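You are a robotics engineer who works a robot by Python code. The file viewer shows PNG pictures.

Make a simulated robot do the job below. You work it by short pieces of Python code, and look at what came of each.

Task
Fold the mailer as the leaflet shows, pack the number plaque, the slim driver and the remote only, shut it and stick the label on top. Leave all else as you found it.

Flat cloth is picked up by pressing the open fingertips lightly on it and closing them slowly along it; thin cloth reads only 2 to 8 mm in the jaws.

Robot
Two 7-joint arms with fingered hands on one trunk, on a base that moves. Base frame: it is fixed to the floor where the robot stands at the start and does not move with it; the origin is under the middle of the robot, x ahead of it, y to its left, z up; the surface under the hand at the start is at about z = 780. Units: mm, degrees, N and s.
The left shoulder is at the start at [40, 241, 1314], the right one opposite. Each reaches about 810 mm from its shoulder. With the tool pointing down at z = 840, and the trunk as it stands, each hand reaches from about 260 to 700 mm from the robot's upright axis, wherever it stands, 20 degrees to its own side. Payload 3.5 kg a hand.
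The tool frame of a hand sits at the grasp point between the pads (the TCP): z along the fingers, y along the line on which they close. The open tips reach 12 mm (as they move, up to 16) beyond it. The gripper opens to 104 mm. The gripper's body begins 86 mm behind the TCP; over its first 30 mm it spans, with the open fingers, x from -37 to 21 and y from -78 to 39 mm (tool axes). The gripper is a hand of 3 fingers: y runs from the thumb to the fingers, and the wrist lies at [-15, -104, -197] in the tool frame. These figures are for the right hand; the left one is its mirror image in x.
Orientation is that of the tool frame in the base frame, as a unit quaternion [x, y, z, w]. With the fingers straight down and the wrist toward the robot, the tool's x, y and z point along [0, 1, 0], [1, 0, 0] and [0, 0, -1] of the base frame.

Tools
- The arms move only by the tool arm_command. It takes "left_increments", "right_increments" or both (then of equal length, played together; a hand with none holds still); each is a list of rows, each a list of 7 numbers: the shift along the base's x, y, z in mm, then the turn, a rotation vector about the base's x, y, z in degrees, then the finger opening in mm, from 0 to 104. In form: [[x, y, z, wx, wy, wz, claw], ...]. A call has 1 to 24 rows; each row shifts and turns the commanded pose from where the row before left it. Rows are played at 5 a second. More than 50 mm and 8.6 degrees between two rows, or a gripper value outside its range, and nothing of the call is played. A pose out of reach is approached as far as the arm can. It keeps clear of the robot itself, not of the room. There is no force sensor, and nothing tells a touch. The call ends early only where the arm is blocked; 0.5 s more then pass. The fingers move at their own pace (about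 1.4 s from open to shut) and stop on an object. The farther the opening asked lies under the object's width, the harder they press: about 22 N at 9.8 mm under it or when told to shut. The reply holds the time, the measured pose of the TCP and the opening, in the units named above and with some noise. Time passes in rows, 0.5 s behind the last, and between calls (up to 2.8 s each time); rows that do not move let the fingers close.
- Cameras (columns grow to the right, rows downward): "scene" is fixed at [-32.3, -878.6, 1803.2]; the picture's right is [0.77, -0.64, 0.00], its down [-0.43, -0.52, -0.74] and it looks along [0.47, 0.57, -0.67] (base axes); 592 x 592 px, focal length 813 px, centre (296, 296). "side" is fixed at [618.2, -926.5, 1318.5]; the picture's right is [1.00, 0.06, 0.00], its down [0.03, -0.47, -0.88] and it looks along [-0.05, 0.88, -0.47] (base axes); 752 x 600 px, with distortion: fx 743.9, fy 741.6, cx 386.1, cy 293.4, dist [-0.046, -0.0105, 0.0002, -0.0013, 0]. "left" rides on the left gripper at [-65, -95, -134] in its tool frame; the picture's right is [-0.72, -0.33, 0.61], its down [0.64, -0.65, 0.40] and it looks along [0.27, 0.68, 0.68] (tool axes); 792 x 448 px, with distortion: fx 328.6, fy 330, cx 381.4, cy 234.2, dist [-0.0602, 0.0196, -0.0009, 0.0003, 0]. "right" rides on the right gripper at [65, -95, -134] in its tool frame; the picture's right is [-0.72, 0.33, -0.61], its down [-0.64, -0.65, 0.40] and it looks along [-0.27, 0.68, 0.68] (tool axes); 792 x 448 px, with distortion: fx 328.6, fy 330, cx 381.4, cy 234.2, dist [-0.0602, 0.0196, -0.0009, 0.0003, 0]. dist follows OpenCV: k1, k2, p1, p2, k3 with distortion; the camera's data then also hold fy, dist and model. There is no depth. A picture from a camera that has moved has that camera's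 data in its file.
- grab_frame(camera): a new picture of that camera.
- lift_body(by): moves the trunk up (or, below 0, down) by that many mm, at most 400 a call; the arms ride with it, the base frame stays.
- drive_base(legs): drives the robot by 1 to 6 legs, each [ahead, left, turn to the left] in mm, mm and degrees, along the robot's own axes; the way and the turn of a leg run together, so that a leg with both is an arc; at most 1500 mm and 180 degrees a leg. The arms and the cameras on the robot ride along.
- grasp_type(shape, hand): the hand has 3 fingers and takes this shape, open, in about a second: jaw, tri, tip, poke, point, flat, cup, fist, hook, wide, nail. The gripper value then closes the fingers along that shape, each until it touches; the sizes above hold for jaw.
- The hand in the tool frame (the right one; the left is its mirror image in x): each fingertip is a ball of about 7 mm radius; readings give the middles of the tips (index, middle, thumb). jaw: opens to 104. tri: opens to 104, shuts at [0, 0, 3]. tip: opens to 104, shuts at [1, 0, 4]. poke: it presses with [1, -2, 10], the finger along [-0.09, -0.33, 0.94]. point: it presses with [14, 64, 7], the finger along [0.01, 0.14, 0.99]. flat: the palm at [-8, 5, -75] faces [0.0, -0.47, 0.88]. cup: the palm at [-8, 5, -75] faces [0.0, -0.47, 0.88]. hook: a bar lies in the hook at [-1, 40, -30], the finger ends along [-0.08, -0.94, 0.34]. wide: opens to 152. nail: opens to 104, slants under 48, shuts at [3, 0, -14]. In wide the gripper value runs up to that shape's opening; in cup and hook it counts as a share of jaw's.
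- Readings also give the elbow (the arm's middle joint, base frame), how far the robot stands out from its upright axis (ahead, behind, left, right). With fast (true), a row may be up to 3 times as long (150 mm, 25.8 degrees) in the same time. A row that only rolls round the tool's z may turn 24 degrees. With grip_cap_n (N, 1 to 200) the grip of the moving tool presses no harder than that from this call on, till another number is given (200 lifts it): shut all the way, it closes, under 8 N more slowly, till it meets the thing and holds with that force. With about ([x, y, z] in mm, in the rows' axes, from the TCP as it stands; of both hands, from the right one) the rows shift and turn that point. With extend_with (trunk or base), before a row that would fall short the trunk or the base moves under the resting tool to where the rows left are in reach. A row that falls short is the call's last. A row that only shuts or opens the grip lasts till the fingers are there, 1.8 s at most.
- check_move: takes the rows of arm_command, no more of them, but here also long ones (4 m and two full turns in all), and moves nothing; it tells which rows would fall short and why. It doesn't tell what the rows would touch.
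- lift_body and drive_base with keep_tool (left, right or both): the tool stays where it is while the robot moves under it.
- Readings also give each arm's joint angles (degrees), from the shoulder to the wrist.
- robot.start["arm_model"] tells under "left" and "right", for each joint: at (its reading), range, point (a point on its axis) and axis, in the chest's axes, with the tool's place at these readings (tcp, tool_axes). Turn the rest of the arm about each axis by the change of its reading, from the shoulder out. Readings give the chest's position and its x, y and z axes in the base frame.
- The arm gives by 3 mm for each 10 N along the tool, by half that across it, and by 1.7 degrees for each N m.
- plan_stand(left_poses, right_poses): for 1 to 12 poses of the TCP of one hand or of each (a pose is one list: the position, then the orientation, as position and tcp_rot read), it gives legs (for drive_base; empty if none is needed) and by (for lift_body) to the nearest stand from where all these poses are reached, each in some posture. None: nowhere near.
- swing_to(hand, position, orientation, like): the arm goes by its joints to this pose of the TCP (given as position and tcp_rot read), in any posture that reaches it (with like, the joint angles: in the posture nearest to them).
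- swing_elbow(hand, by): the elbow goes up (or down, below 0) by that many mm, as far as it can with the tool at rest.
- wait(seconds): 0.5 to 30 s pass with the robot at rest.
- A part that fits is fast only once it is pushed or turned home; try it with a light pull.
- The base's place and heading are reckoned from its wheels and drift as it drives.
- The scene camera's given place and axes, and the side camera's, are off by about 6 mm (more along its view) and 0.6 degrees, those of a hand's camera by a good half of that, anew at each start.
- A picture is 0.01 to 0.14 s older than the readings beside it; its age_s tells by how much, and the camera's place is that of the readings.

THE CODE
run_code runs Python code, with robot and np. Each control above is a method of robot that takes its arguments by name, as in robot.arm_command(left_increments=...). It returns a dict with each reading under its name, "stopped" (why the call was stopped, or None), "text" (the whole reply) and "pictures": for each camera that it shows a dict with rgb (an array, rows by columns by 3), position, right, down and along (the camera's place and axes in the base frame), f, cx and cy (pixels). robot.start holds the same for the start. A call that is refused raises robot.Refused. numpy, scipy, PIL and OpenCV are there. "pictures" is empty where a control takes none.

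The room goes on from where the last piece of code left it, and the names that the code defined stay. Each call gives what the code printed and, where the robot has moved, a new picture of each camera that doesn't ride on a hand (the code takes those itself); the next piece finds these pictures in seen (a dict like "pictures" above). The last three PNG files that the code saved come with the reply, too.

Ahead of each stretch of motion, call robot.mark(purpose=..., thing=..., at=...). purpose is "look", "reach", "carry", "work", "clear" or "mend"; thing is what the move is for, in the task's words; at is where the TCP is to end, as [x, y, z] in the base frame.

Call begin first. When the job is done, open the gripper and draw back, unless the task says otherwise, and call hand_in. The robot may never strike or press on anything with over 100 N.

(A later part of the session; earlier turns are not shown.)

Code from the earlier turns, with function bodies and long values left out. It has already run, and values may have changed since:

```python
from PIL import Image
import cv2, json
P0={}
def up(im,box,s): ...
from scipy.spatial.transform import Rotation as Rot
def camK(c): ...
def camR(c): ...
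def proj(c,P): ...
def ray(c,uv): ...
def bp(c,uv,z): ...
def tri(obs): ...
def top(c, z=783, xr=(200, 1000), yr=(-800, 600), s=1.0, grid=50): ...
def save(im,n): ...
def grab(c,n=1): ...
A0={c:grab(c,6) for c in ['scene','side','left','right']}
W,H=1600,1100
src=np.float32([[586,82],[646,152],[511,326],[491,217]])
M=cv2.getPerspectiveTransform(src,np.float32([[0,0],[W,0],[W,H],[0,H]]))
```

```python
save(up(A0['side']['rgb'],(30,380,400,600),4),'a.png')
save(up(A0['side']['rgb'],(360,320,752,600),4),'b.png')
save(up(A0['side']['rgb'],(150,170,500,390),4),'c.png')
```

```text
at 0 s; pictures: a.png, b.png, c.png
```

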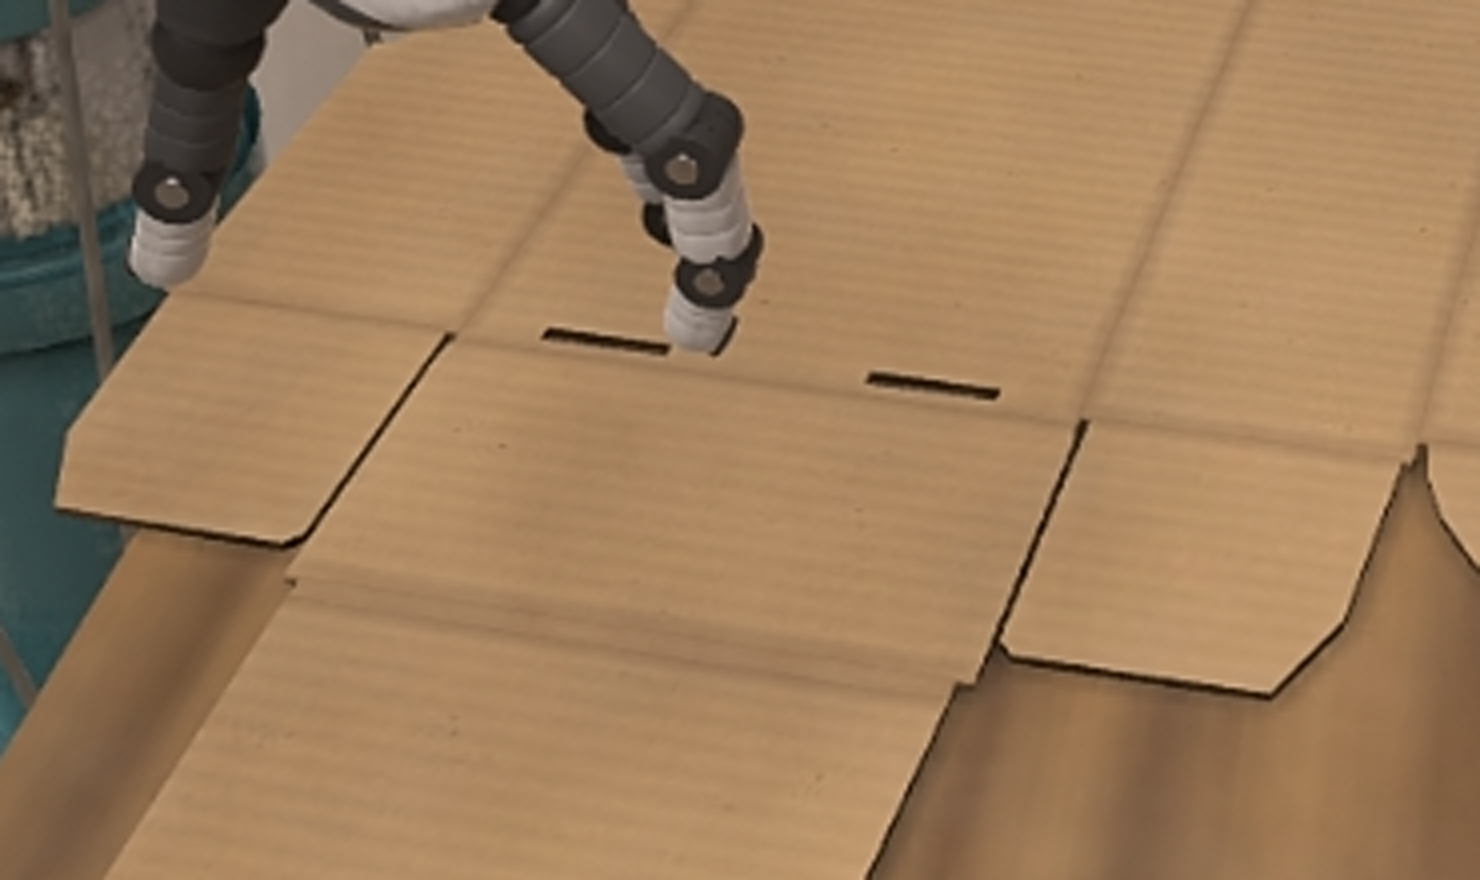

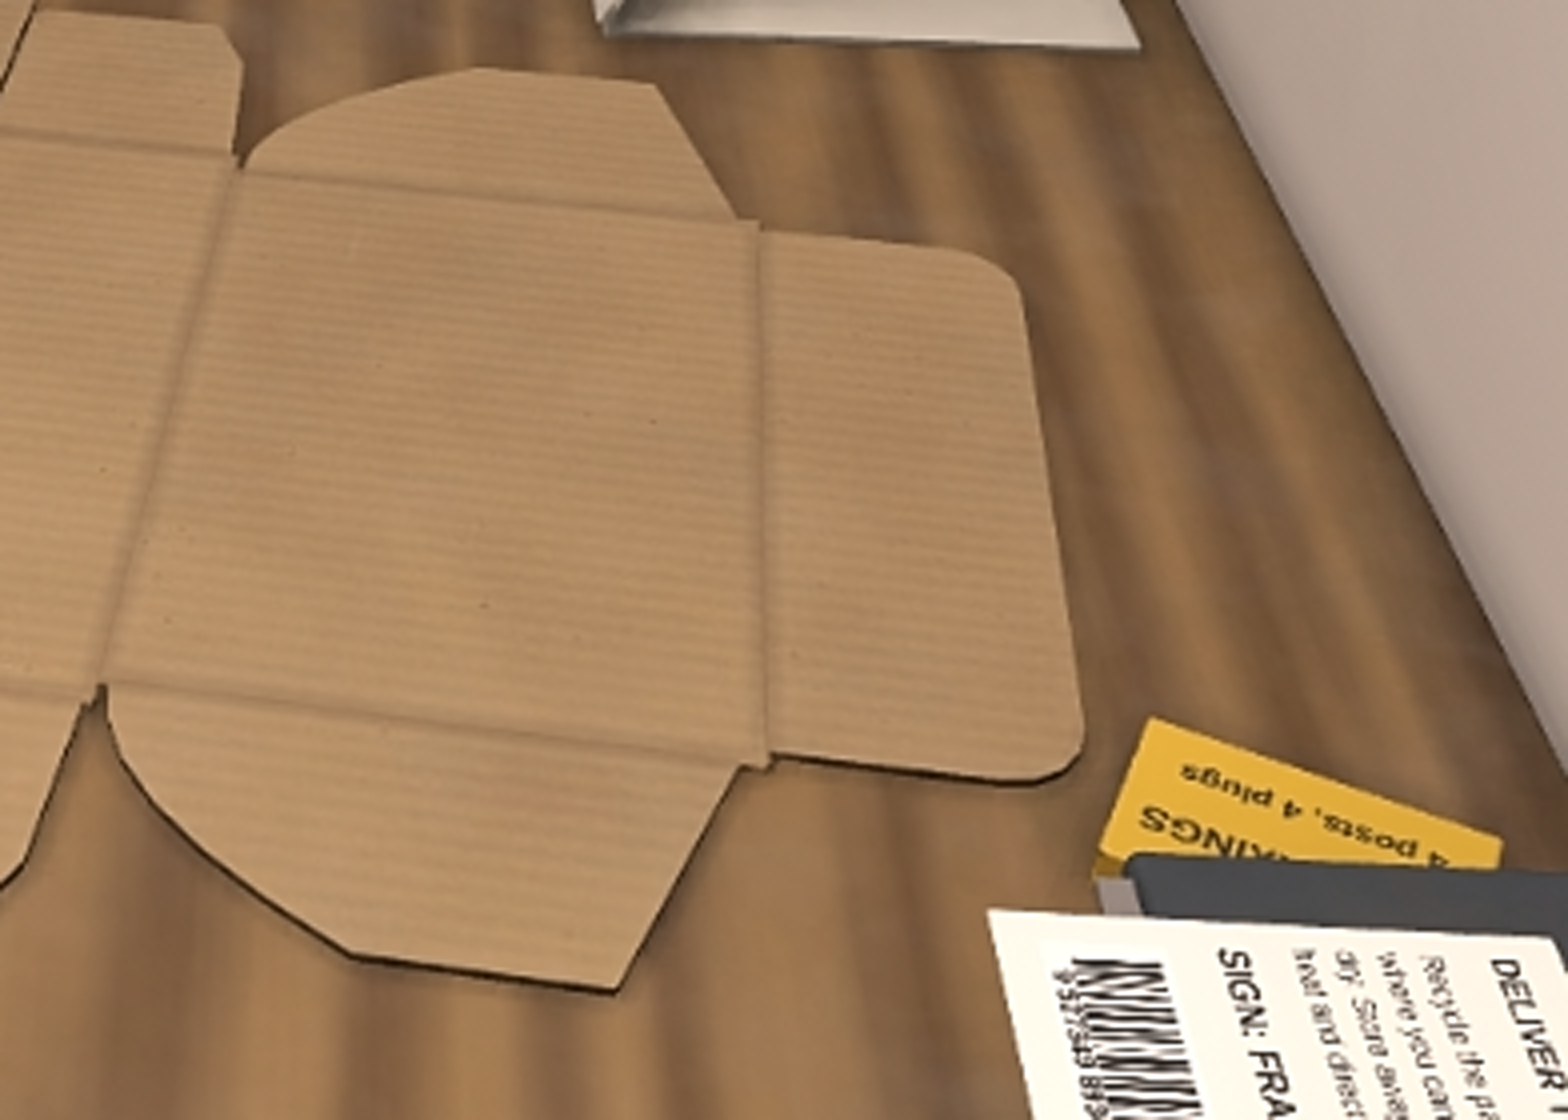

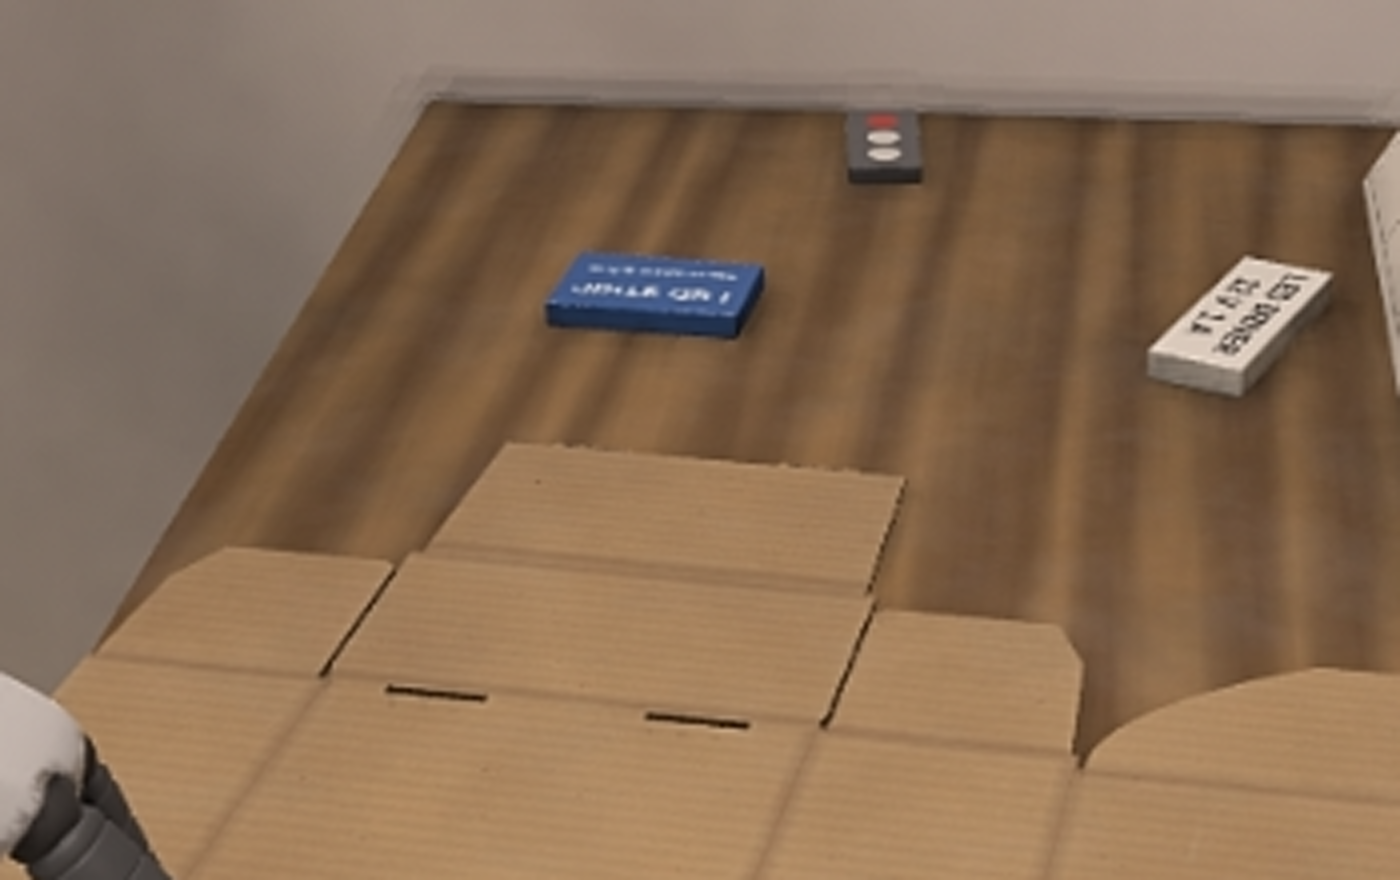

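```python
save(up(A0['scene']['rgb'],(380,280,592,592),5),'a.png')
save(up(A0['right']['rgb'],(270,50,540,448),4),'b.png')
save(up(A0['scene']['rgb'],(50,170,410,430),4),'c.png')
```

```text
at 0 s; pictures: a.png, b.png, c.png
```

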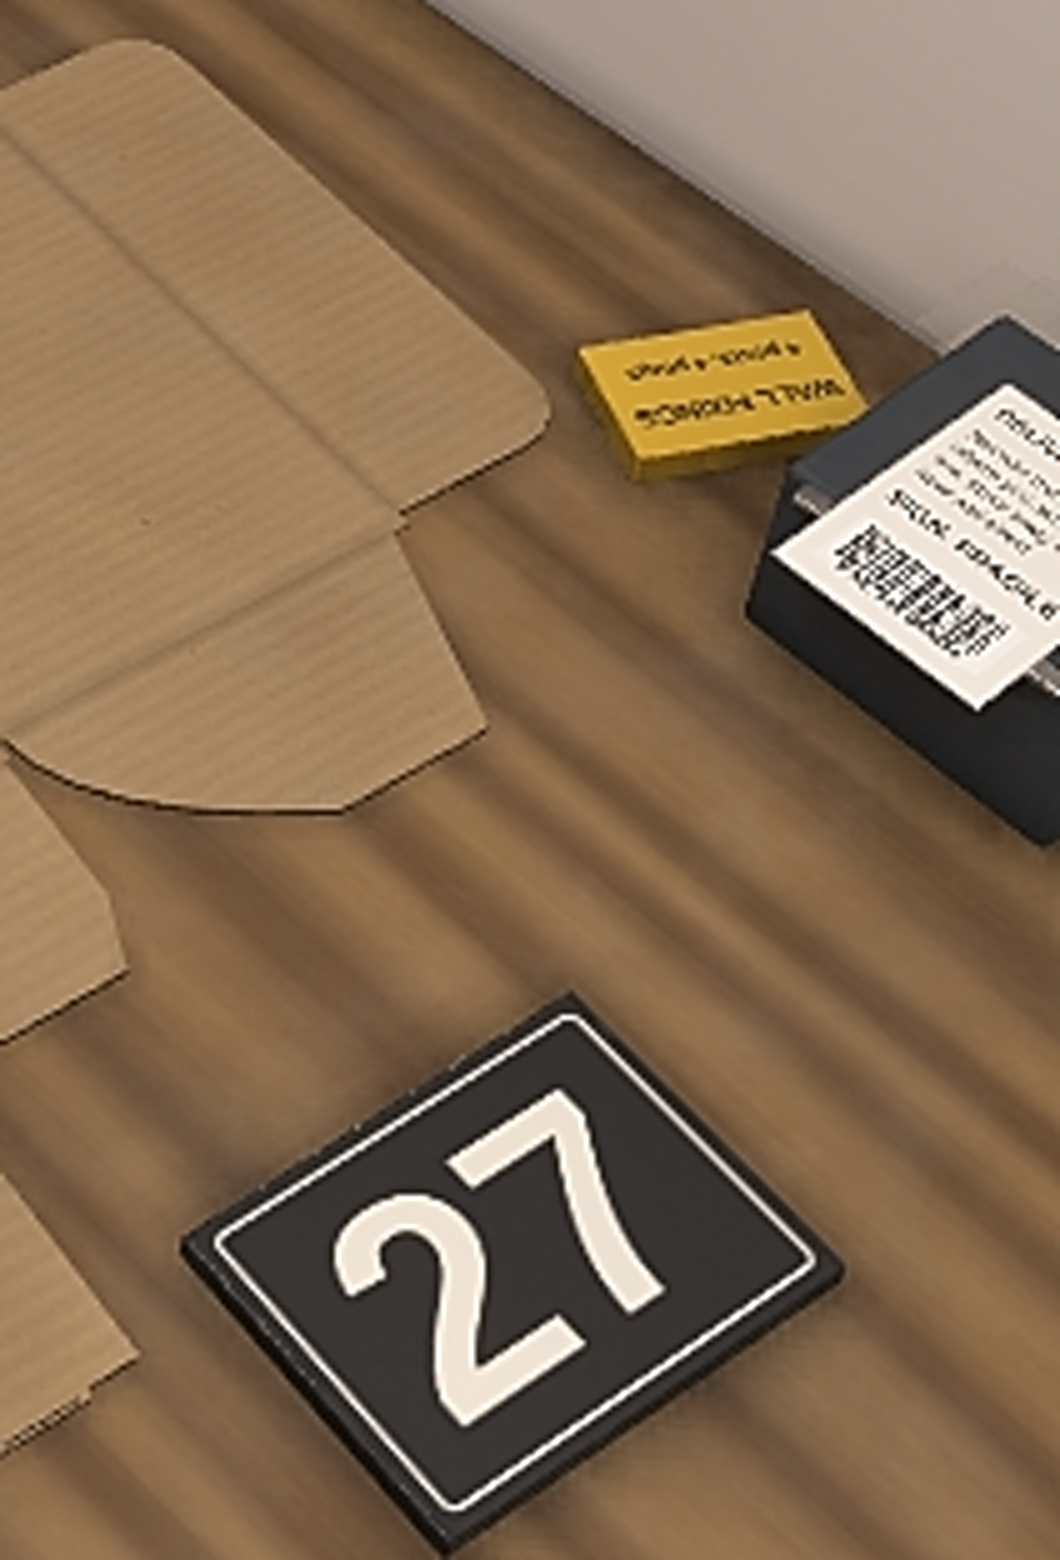

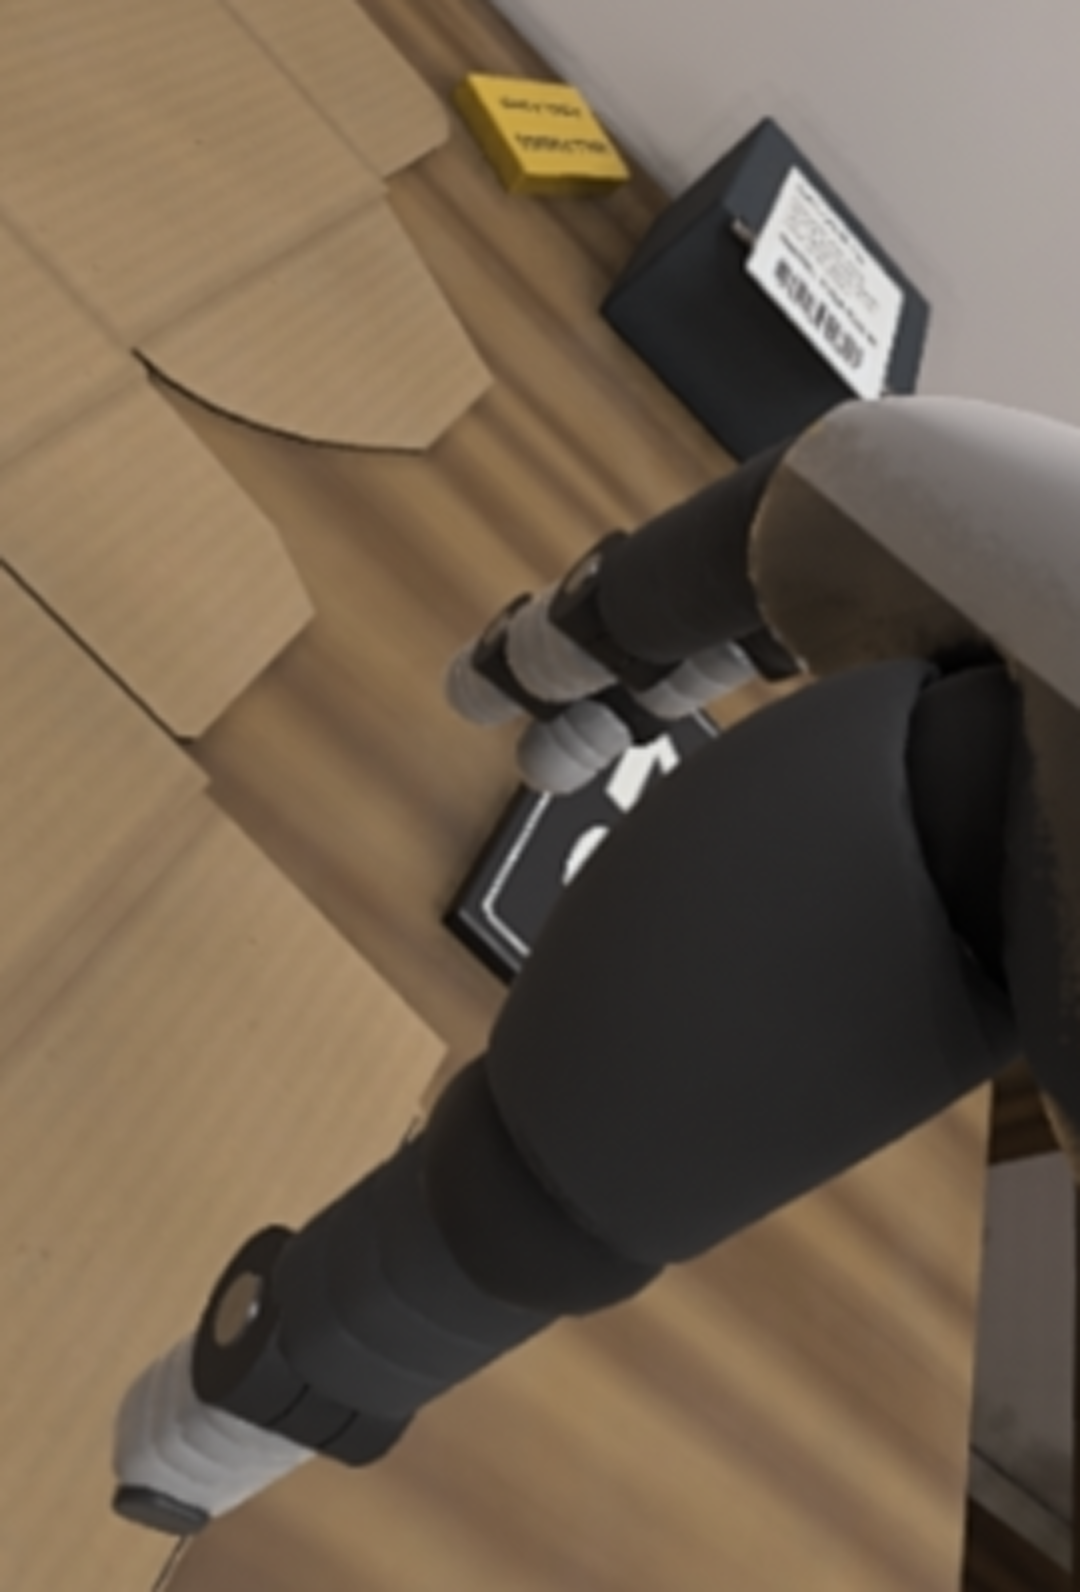

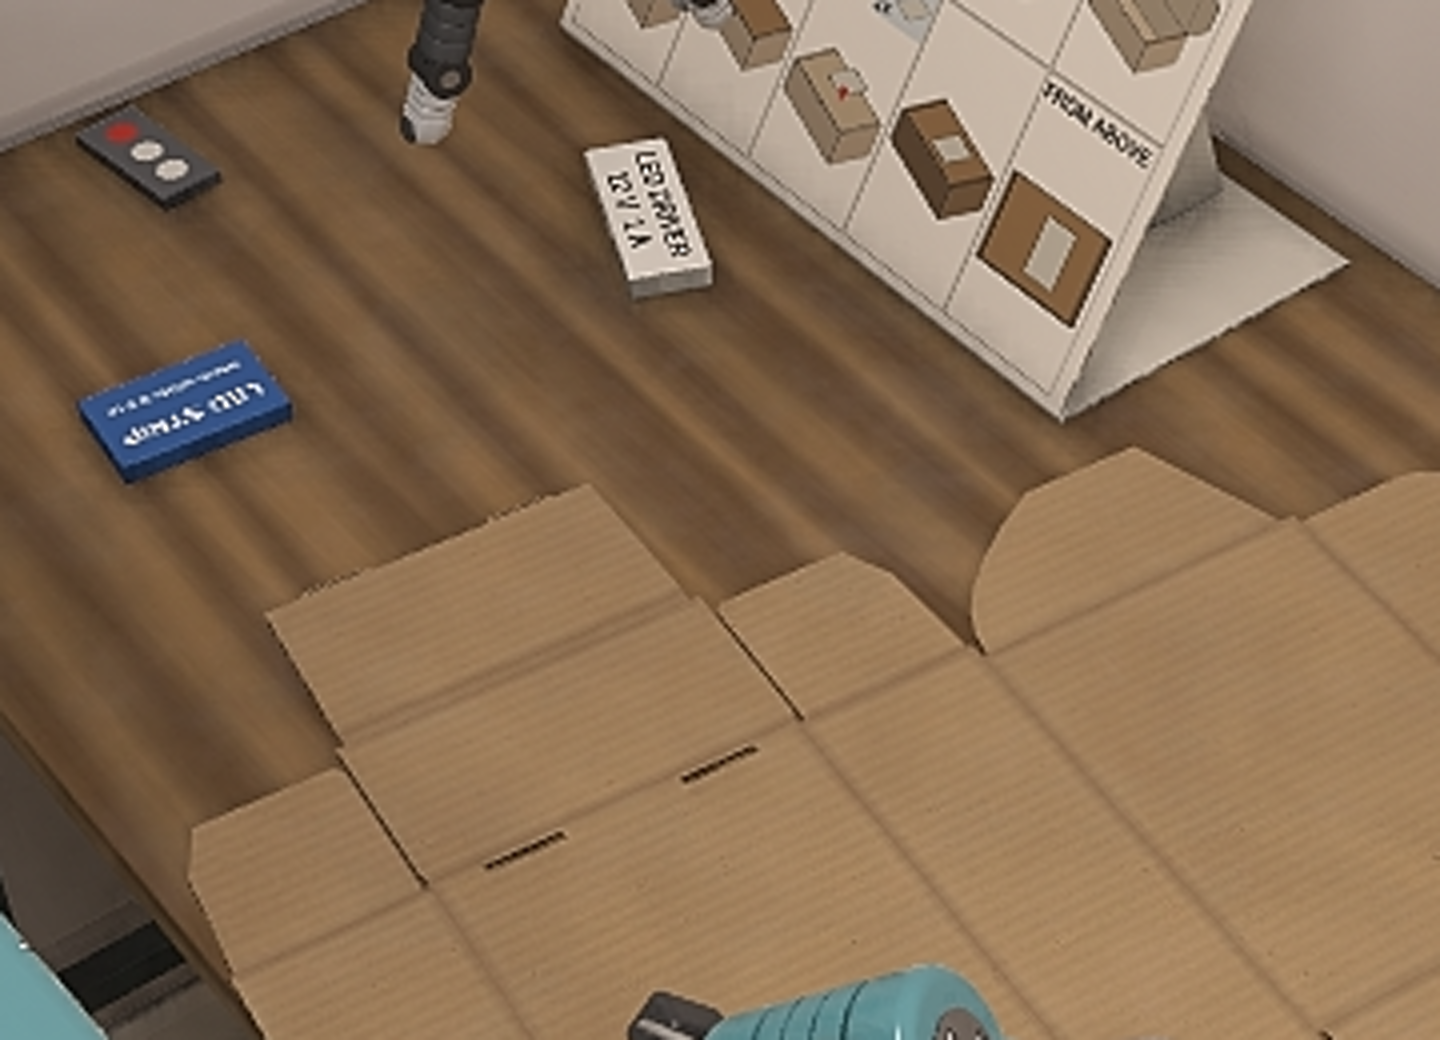

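```python
S0=robot.start
def zz(box,s): return lambda X,Y:(box[0]+(X+.5)/s-.5, box[1]+(Y+.5)/s-.5)
sA=zz((30,380),4);sB=zz((360,320),4);sC=zz((150,170),4);cA=zz((380,280),5);cC=zz((50,170),4);h2=zz((0,0),2)
F={
'RFs0':dict(side=sA(545,333),right=h2(186,557)),
'RFs1':dict(side=sA(668,351),right=h2(286,492)),
'RBs0':dict(side=sA(868,378),right=h2(408,411)),
'RBs1':dict(side=sA(998,394),right=h2(469,372)),
'RBe0':dict(side=sA(1271,692),right=h2(696,405),scene=cA(125,969)),
'RBe1':dict(side=sA(1342,622),right=h2(677,364),scene=cA(108,897)),
'RSb':dict(side=sA(975,684),right=h2(644,489)),
'RSf':dict(side=sA(286,577),right=h2(355,813)),
'RD0':dict(side=sB(615,987),right=h2(786,291),scene=cA(486,729),left=h2(1347,149)),
'RD1':dict(side=sB(351,955),right=h2(753,323),scene=cA(343,809),left=h2(1420,183)),
'LD0':dict(side=sB(655,85),scene=cC(1133,446),left=h2(903,457)),
'LD1':dict(side=sB(480,68),scene=cC(1025,492),left=h2(917,506)),
'LidL':dict(side=sB(760,220),scene=cC(1298,518),left=h2(958,381)),
'LidR':dict(side=sB(768,765),scene=cA(408,525),left=h2(1214,199)),
'LBe0':dict(side=sB(222,26),scene=cC(843,551),left=h2(963,605)),
'LBe1':dict(side=sB(243,65),scene=cC(893,574),left=h2(981,573)),
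'LFs0':dict(side=sC(387,690),scene=cC(486,866),left=h2(1267,875)),
'LFs1':dict(side=sC(486,698),scene=cC(565,834),left=h2(1226,808)),
'LBs0':dict(side=sC(646,717),scene=cC(683,779),left=h2(1163,712)),
'LBs1':dict(side=sC(748,725),scene=cC(756,747),left=h2(1133,662)),
'LIf':dict(side=sC(507,443),scene=cC(267,614)),
'LIb':dict(side=sC(906,478),scene=cC(589,484)),
'LFe0':dict(side=sC(226,547),scene=cC(192,829)),
'LFe1':dict(side=sC(170,577),scene=cC(189,880)),
'RIb':dict(scene=cA(137,1356),right=h2(763,623)),
}
def pose(r,h): return np.array(r[h+'_position'],float),Rot.from_quat(r[h+'_tcp_rot']).as_matrix()
def tips(r,h):
    p,R=pose(r,h); return p+np.array(r[h+'_fingertips'])@R.T
def crop(c,center,half,s,pts=(),rad=None):
    u,v=center; x0=int(round(u-half));y0=int(round(v-half))
    M=np.float32([[s,0,-x0*s+(s-1)/2],[0,s,-y0*s+(s-1)/2]])
    im=cv2.warpAffine(c['rgb'],M,(int(2*half*s),int(2*half*s)),flags=cv2.INTER_CUBIC)
    for P in pts:
        q=proj(c,P); 
        if np.isnan(q).any(): continue
        q=M@np.r_[q,1]
        r=3 if rad is None else int(rad*c['f']/((np.array(P)-c['position'])@c['along'])*s)
        cv2.circle(im,(int(round(q[0])),int(round(q[1]))),r,(0,255,0),1)
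    cv2.putText(im,f'{x0},{y0} x{s}',(3,14),cv2.FONT_HERSHEY_SIMPLEX,0.5,(255,255,0),1)
    return im
rows=[]
for cn in ['side','scene']:
    row=[]
    for h in ['left','right']:
        T=tips(S0,h)
        for k in [0,2]:
            row.append(crop(A0[cn],proj(A0[cn],T[k]),20,10,T,7))
    rows.append(np.hstack(row))
row=[]
for h in ['left','right']:
    T=tips(S0,h)
    for k in [0,2]:
        row.append(crop(A0[h],proj(A0[h],T[k]),40,5,T,7))
rows.append(np.hstack(row))
save(np.vstack(rows),'a.png')
for k,o in F.items():
    p,e=tri([(A0[c],uv) for c,uv in o.items()]); print(k,p.round(1))
```

```text
RFs0 [ 345.6 -321.5  783.3]
RFs1 [ 380.7 -326.   782.9]
RBs0 [ 436.6 -332.7  782.5]
RBs1 [ 471.8 -336.9  782.2]
RBe0 [ 554.  -430.4  782.1]
RBe1 [ 568.9 -408.   782. ]
RSb [ 484.5 -434.   781. ]
RSf [ 310.2 -413.1  783. ]
RD0 [ 704.7 -441.1  784.4]
RD1 [ 645.4 -434.3  785.8]
LD0 [754.2 -45.9 787.5]
LD1 [698.2 -32.9 785.7]
LidL [ 779.8 -128.4  787.3]
LidR [ 748.7 -369.8  786.8]
LBe0 [604.4 -16.7 789.4]
LBe1 [613.5 -42.9 790.1]
LFs0 [377.1 -73.4 791.5]
LFs1 [411.5 -78.6 791.8]
LBs0 [467.6 -84.4 790.5]
LBs1 [501.8 -89.3 791. ]
LIf [385.  127.2 783.2]
LIb [546.4 109.  781.4]
LFe0 [295.3  35.5 782.8]
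LFe1 [280.5  12.  782.4]
RIb [ 462.7 -521.6  787.7]
at 0 s; pictures: a.png
```

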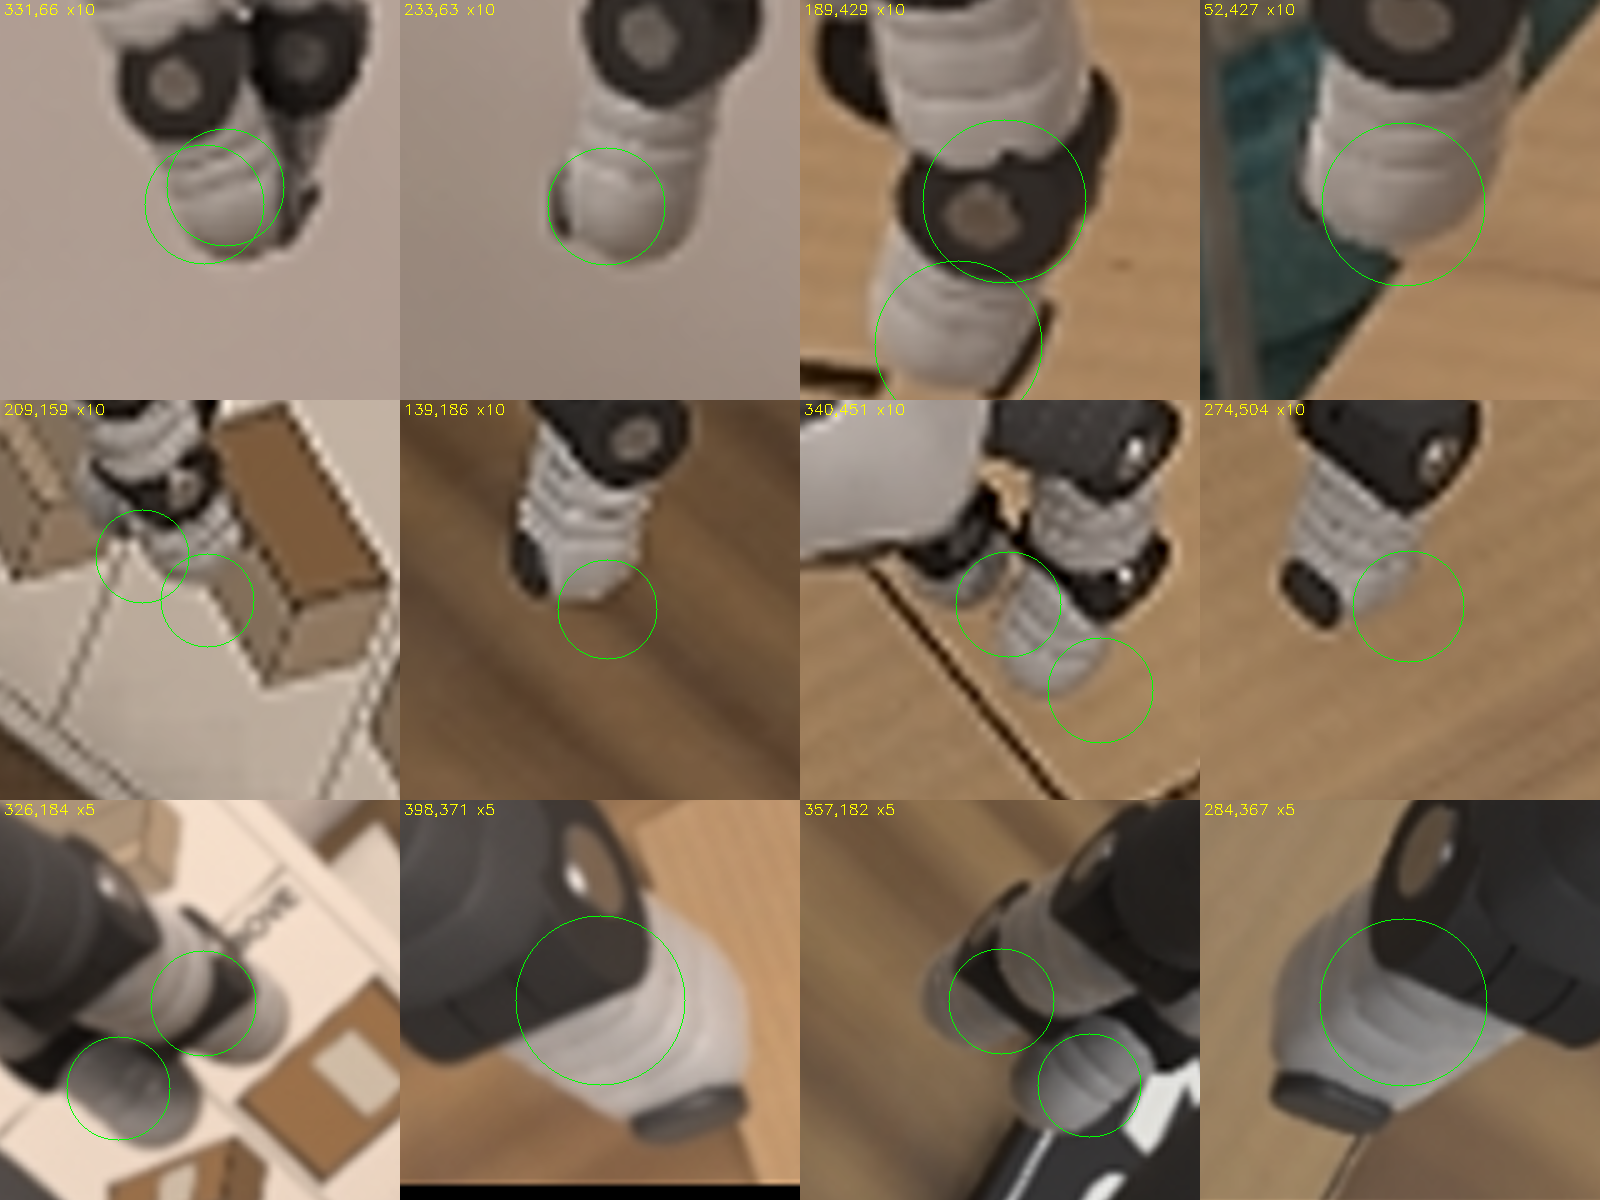

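```python
from scipy.optimize import least_squares
def adj(c,d):
    # d: 3 shifts (mm) and 3 turns (deg) in the camera's own axes
    R=camR(c); c2=dict(c); c2['position']=np.array(c['position'])+d[:3]@R
    R2=Rot.from_rotvec(np.radians(d[3:])).as_matrix()@R
    c2['right'],c2['down'],c2['along']=R2; return c2
def cpx(x0,y0,s,ox,oy,X,Y): return (x0+(X-ox+.5)/s-.5,y0+(Y-oy+.5)/s-.5)
TL,TR=tips(S0,'left'),tips(S0,'right')
TIPOBS=[('side',TL[2],cpx(233,63,10,400,0,633,205)),('side',TL[0],cpx(331,66,10,0,0,226,208)),
('side',TR[2],cpx(52,427,10,1200,0,1397,168)),('side',TR[1],cpx(189,429,10,800,0,950,316)),
('scene',TL[2],cpx(139,186,10,400,400,585,556)),('scene',TL[0],cpx(209,159,10,0,400,190,543)),
('scene',TR[2],cpx(274,504,10,1200,400,1355,566)),('scene',TR[1],cpx(340,451,10,800,400,1053,645))]
names=list(F); cams=['scene','side','left','right']
P_init=np.array([tri([(A0[c],uv) for c,uv in F[k].items()])[0][:2] for k in names])
def res(x):
    C={c:adj(A0[c],x[6*i:6*i+6]) for i,c in enumerate(cams)}
    z=x[24]; P=x[25:].reshape(-1,2); r=[]
    for k,p in zip(names,P):
        for c,uv in F[k].items(): r+=list((proj(C[c],[p[0],p[1],z])-uv)/0.5)
    for c,T,uv in TIPOBS: r+=list((proj(C[c],T)-uv)/0.9)
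    for i,c in enumerate(cams):
        k=1 if i<2 else .55
        r+=list(x[6*i:6*i+6]/(k*np.array([4,4,8,.4,.4,.4])))
    r.append((z-783)/5)
    return np.array(r)
sol=least_squares(res,np.r_[np.zeros(24),783,P_init.ravel()],loss='soft_l1')
print(sol.x[:24].reshape(4,6).round(2),sol.x[24],np.sqrt(np.mean(sol.fun**2)))
CAL={c:sol.x[6*i:6*i+6] for i,c in enumerate(cams)}
PF=dict(zip(names,sol.x[25:].reshape(-1,2)))
for k in names: print(k,PF[k].round(1))
print(sol.fun[-41:-25].round(1))
cov=np.linalg.inv(sol.jac.T@sol.jac);print(np.sqrt(np.diag(cov))[24:29])
```

```text
[[ 3.14 -0.77  1.32  0.35 -0.04  0.57]
 [ 1.48  0.16 -2.35  0.03  0.12  0.35]
 [-5.29  0.7   0.23 -0.06  0.18 -0.01]
 [ 3.99 -0.02  0.57 -0.05 -0.07  0.03]] 783.1549647907119 0.9215130135768801
RFs0 [ 347.4 -324.7]
RFs1 [ 382.7 -329.3]
RBs0 [ 438.7 -336. ]
RBs1 [ 473.9 -340.4]
RBe0 [ 556.  -435.7]
RBe1 [ 570.7 -413.2]
RSb [ 486.7 -437.7]
RSf [ 312.2 -416.8]
RD0 [ 709.1 -443.1]
RD1 [ 649.8 -436.7]
LD0 [757.7 -43.6]
LD1 [698.5 -35.1]
LidL [ 783.4 -126.3]
LidR [ 753.5 -370. ]
LBe0 [607.3 -14.1]
LBe1 [616.5 -39.9]
LFs0 [378.3 -71.7]
LFs1 [412.8 -76.6]
LBs0 [469.9 -82.8]
LBs1 [504.2 -87.4]
LIf [383.6 115. ]
LIb [543.9  96.4]
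LFe0 [295.   23.2]
LFe1 [280.5  -0.5]
RIb [ 468.2 -528.3]
[-0.9 -0.7 -0.7 -0.7  1.   0.4  0.3  0.3  0.1 -0.9  0.1  0.2  0.1 -0.7
  0.   0.8]
[1.28299624 0.77603088 1.28098243 0.73136402 1.25964601]
at 0 s; pictures: none, as the robot has not moved
```

```python
def cal(c,name): return adj(c,CAL[name])
def G(name,n=1): return cal(grab(name,n),name)
C0={c:cal(A0[c],c) for c in cams}
class Fr:
    def __init__(s,x,y,yaw,z=780.): s.o=np.array([x,y,z],float); s.yaw=yaw; s.R=Rot.from_euler('z',yaw,degrees=True).as_matrix()
    def w(s,p): return s.o+np.asarray(p,float)@s.R.T
    def l(s,p): return (np.asarray(p,float)-s.o)@s.R
B=Fr(426.0,-206.1,-6.9)
for k in names: print(k,B.l([*PF[k],783])[:2].round(1))
def topB(c,B,z=3,xr=(-200,460),yr=(-340,340),s=2.0,grid=20):
    xs=np.arange(xr[1],xr[0],-1/s); ys=np.arange(yr[1],yr[0],-1/s)
    X,Y=np.meshgrid(xs,ys,indexing='ij')
    uv=proj(c,B.w(np.stack([X,Y,np.full_like(X,z)],-1)))
    uv=np.nan_to_num(uv,nan=-10).astype(np.float32)
    im=np.ascontiguousarray(cv2.remap(c['rgb'],uv[...,0],uv[...,1],cv2.INTER_CUBIC))
    if grid:
        for x in range(int(np.ceil(xr[0]/grid)*grid),int(xr[1]),grid):
            r=int(round((xr[1]-x)*s))
            for y in range(int(np.ceil(yr[0]/grid)*grid),int(yr[1]),grid):
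                cc=int(round((yr[1]-y)*s)); cv2.drawMarker(im,(cc,r),(0,255,255),cv2.MARKER_CROSS,3,1)
            cv2.putText(im,str(x),(2,r+4),cv2.FONT_HERSHEY_SIMPLEX,0.4,(255,255,0),1)
        for y in range(int(np.ceil(yr[0]/grid)*grid),int(yr[1]),grid):
            cc=int(round((yr[1]-y)*s)); cv2.putText(im,str(y),(cc-14,12),cv2.FONT_HERSHEY_SIMPLEX,0.4,(255,255,0),1)
    return im
save(topB(C0['side'],B),'a.png');save(topB(C0['right'],B,xr=(-120,200),yr=(-340,-60),s=4),'b.png');save(topB(C0['scene'],B),'c.png')
```

```text
RFs0 [ -63.7 -127.2]
RFs1 [ -28.2 -127.5]
RBs0 [  28.2 -127.5]
RBs1 [  63.7 -127.6]
RBe0 [ 156.6 -212.3]
RBe1 [ 168.5 -188.2]
RSb [  88.1 -222.7]
RSf [ -87.7 -222.8]
RD0 [ 309.5 -201.3]
RD1 [ 249.9 -202. ]
LD0 [309.8 201.1]
LD1 [250.  202.5]
LidL [345.2 122.2]
LidR [ 344.8 -123.3]
LBe0 [156.9 212.4]
LBe1 [169.2 187.9]
LFs0 [-63.5 127.6]
LFs1 [-28.7 127. ]
LBs0 [ 28.7 127.7]
LBs1 [ 63.4 127.2]
LIf [-80.7 313.6]
LIb [ 80.7 314.4]
LFe0 [-157.6  211.9]
LFe1 [-169.1  186.6]
RIb [  80.6 -314.8]
at 0 s; pictures: a.png, b.png, c.png
```

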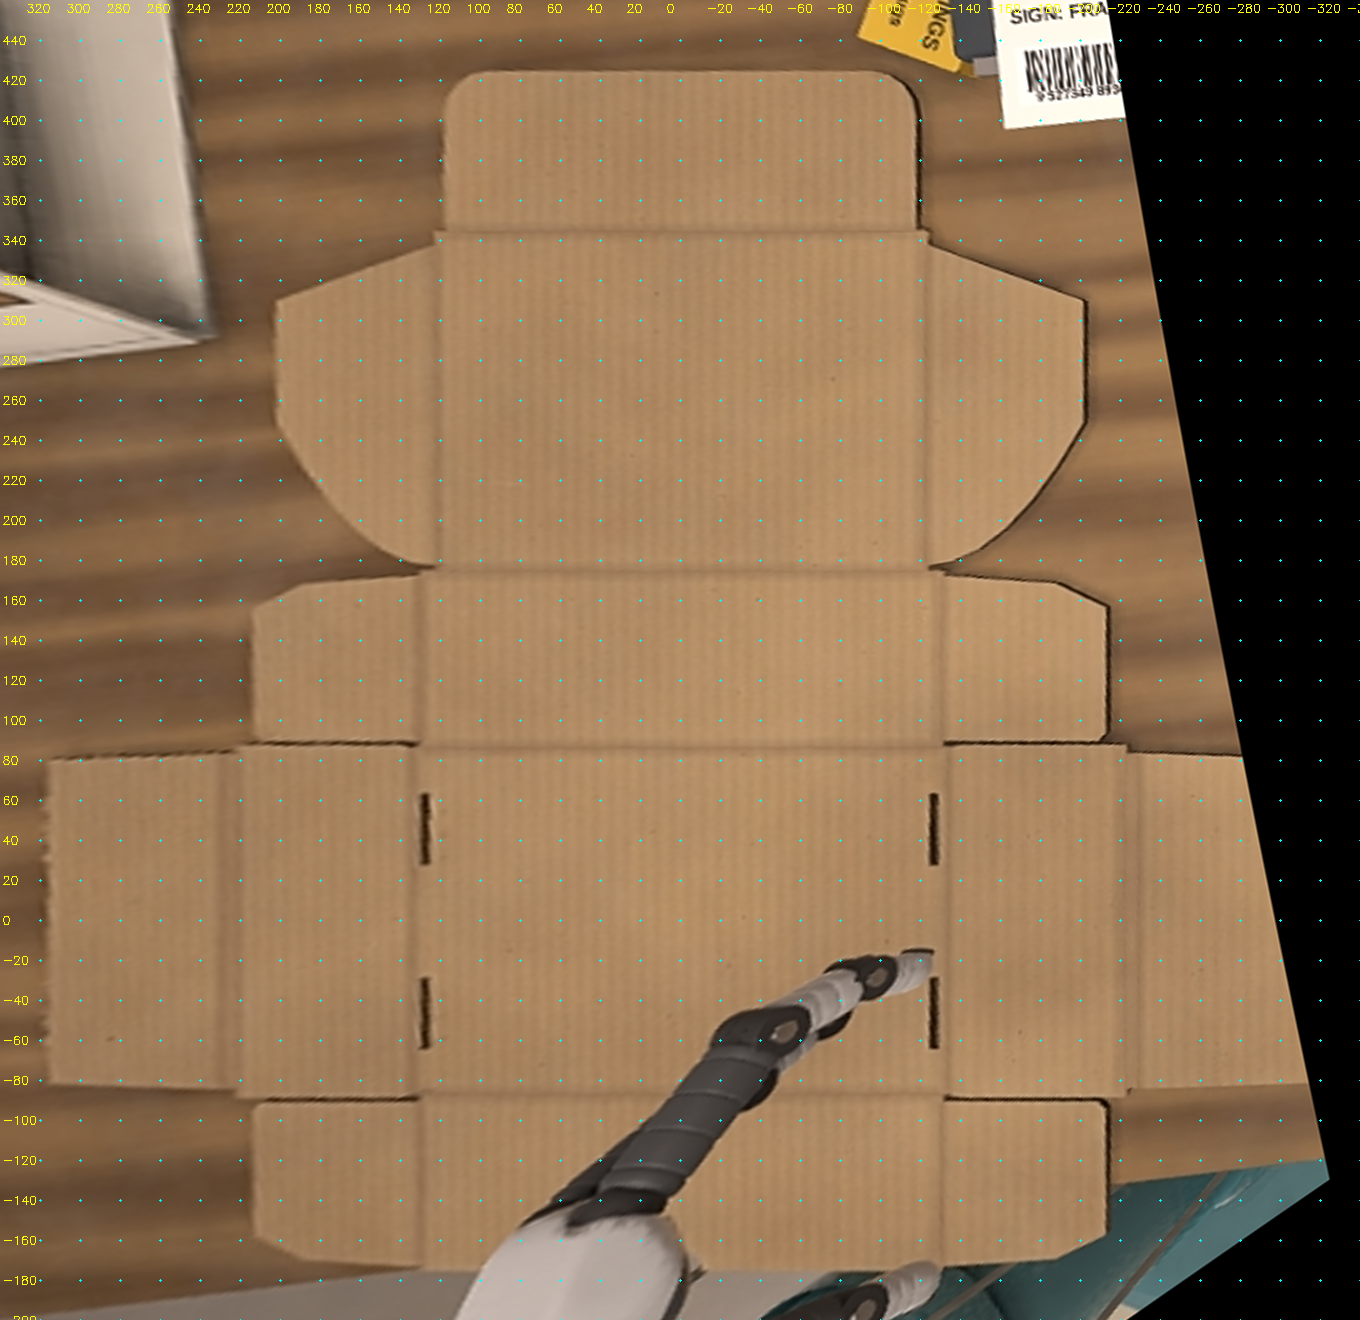

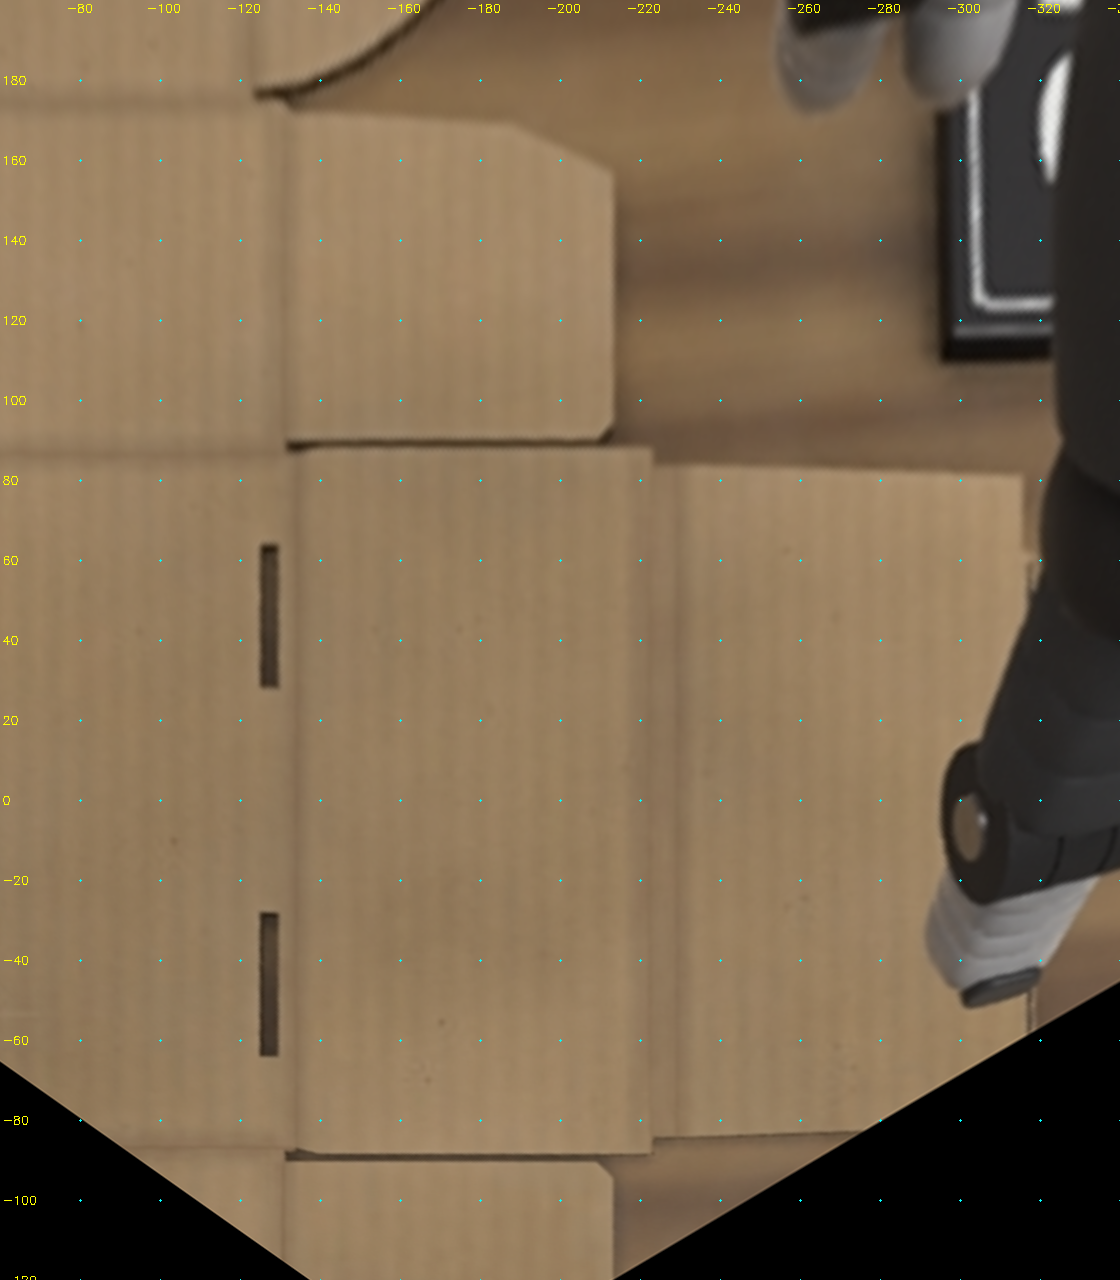

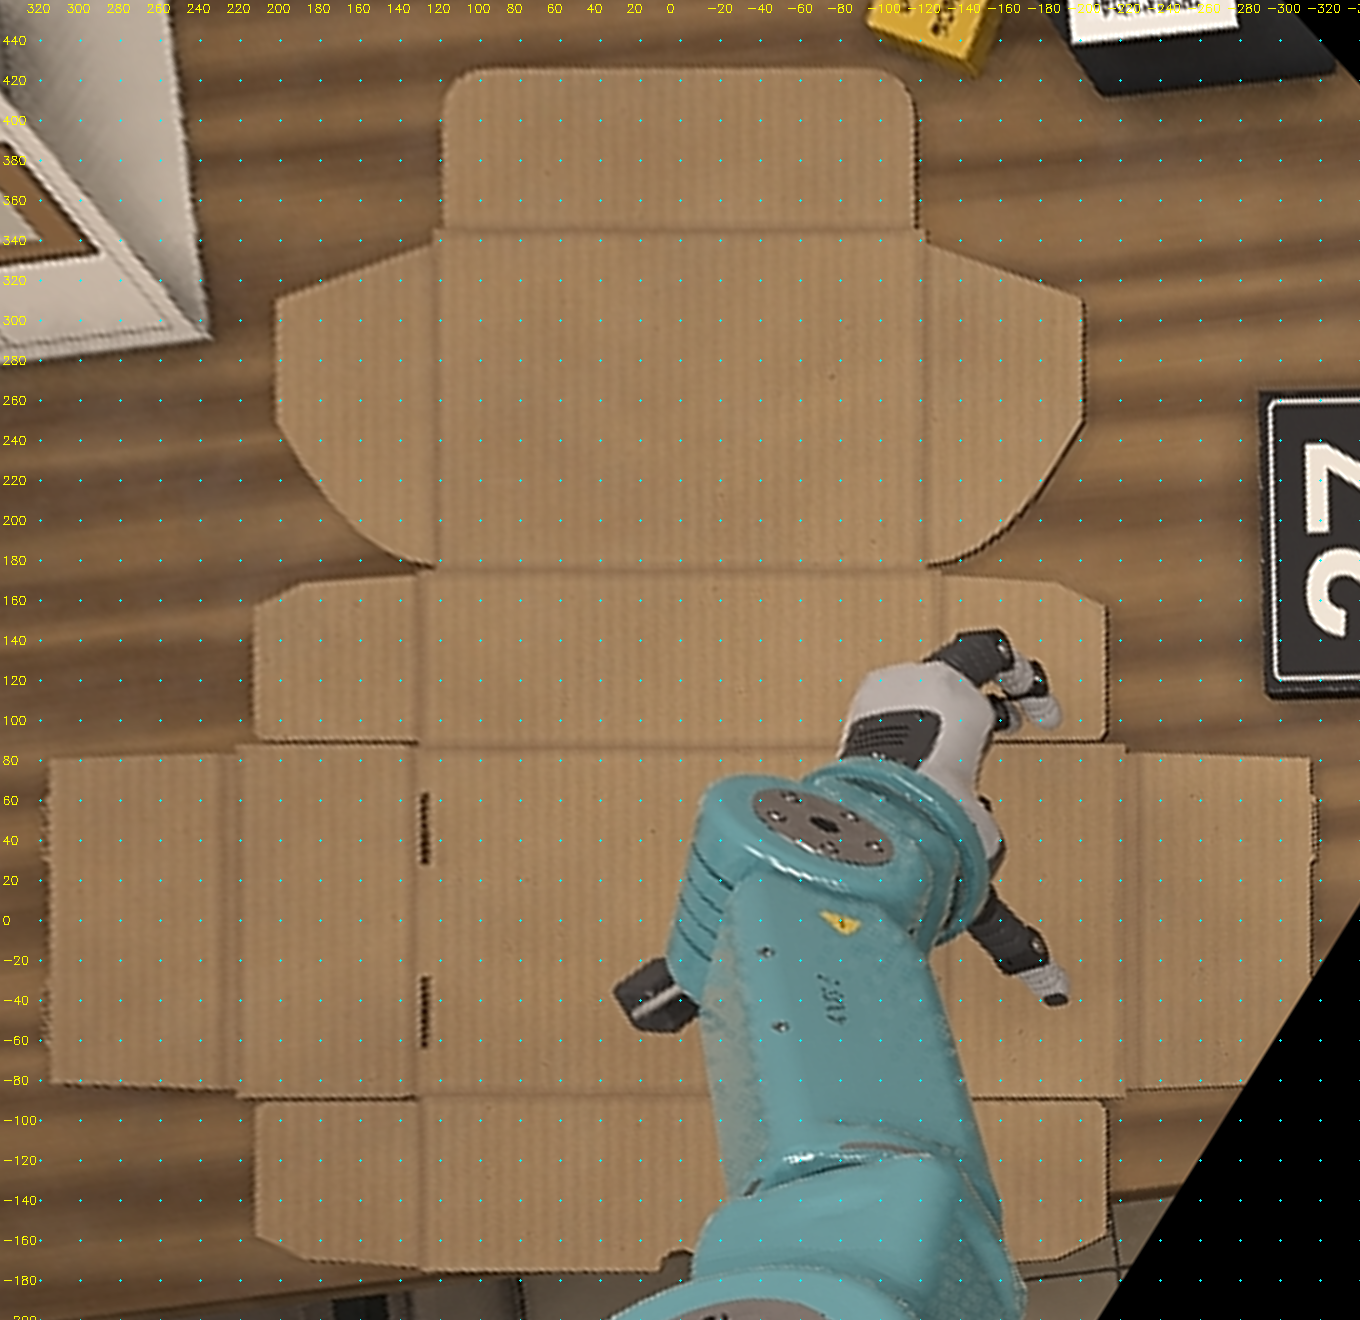

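```python
def planeview(c,o,eu,ev,ur,vr,s=3,grid=20):
    us=np.arange(ur[0],ur[1],1/s); vs=np.arange(vr[0],vr[1],1/s)
    V,U=np.meshgrid(vs,us,indexing='ij')
    P=o+U[...,None]*eu+V[...,None]*ev
    uv=np.nan_to_num(proj(c,P),nan=-10).astype(np.float32)
    im=np.ascontiguousarray(cv2.remap(c['rgb'],uv[...,0],uv[...,1],cv2.INTER_CUBIC))
    for v in range(int(np.ceil(vr[0]/grid)*grid),int(vr[1]),grid):
        r=int(round((v-vr[0])*s))
        for u in range(int(np.ceil(ur[0]/grid)*grid),int(ur[1]),grid):
            cc=int(round((u-ur[0])*s)); cv2.drawMarker(im,(cc,r),(0,255,255),cv2.MARKER_CROSS,3,1)
        cv2.putText(im,str(v),(2,r+4),cv2.FONT_HERSHEY_SIMPLEX,0.4,(255,255,0),1)
    for u in range(int(np.ceil(ur[0]/grid)*grid),int(ur[1]),grid):
        cc=int(round((u-ur[0])*s)); cv2.putText(im,str(u),(cc-14,12),cv2.FONT_HERSHEY_SIMPLEX,0.4,(255,255,0),1)
    return im
p,R=pose(S0,'left')
save(np.hstack([planeview(C0['side'],p,R[:,1],R[:,2],(-200,100),(-280,40),2.6),planeview(C0['scene'],p,R[:,1],R[:,2],(-200,100),(-280,40),2.6)]),'a.png')
p,R=pose(S0,'right')
save(planeview(C0['side'],p,R[:,1],R[:,2],(-200,100),(-280,40),3),'b.png')
save(up(A0['scene']['rgb'],(0,20,260,220),6),'c.png')
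print(robot.start['text'])
import inspect
print([m for m in dir(robot) if not m.startswith('_')])
```

```text
t: 0.0
left_position: [470.2, -46.1, 1132.3]
left_tcp_rot: [0.708, 0.706, 0.0, 0.0]
left_gripper_width: 103.5
left_shape: jaw
left_fingertips: [[-5.8, 57.7, 3.1], [11.4, 58.4, 4.7], [-0.2, -59.0, 2.2]]
left_joint angles: [57.0, -8.5, -48.5, 98.0, 7.7, -115.2, 52.0]
left_elbow: [290.2, 177.4, 1157.5]
right_position: [382.1, -448.1, 911.5]
right_tcp_rot: [0.707, 0.707, 0.0, 0.001]
right_gripper_width: 103.6
right_shape: jaw
right_fingertips: [[5.7, 58.6, 2.9], [-11.5, 59.2, 3.8], [0.0, -59.2, 2.6]]
right_joint angles: [-8.7, 83.7, -24.7, 109.0, 36.0, -28.1, 51.3]
right_elbow: [60.0, -538.6, 1261.8]
trunk travel left (down, up): [-409.0, 345.0]
robot x, y, heading: [1.4, -3.0, 0.1]
stands out: [547.0, 240.0, 300.0, 603.0]
chest position: [20.0, -1.8, 1315.1]
chest axes: [[0.9984, 0.0, -0.0569], [0.0, 1.0, 0.0], [0.0569, 0.0, 0.9984]]
['Refused', 'start']
at 0 s; pictures: a.png, b.png, c.png
```

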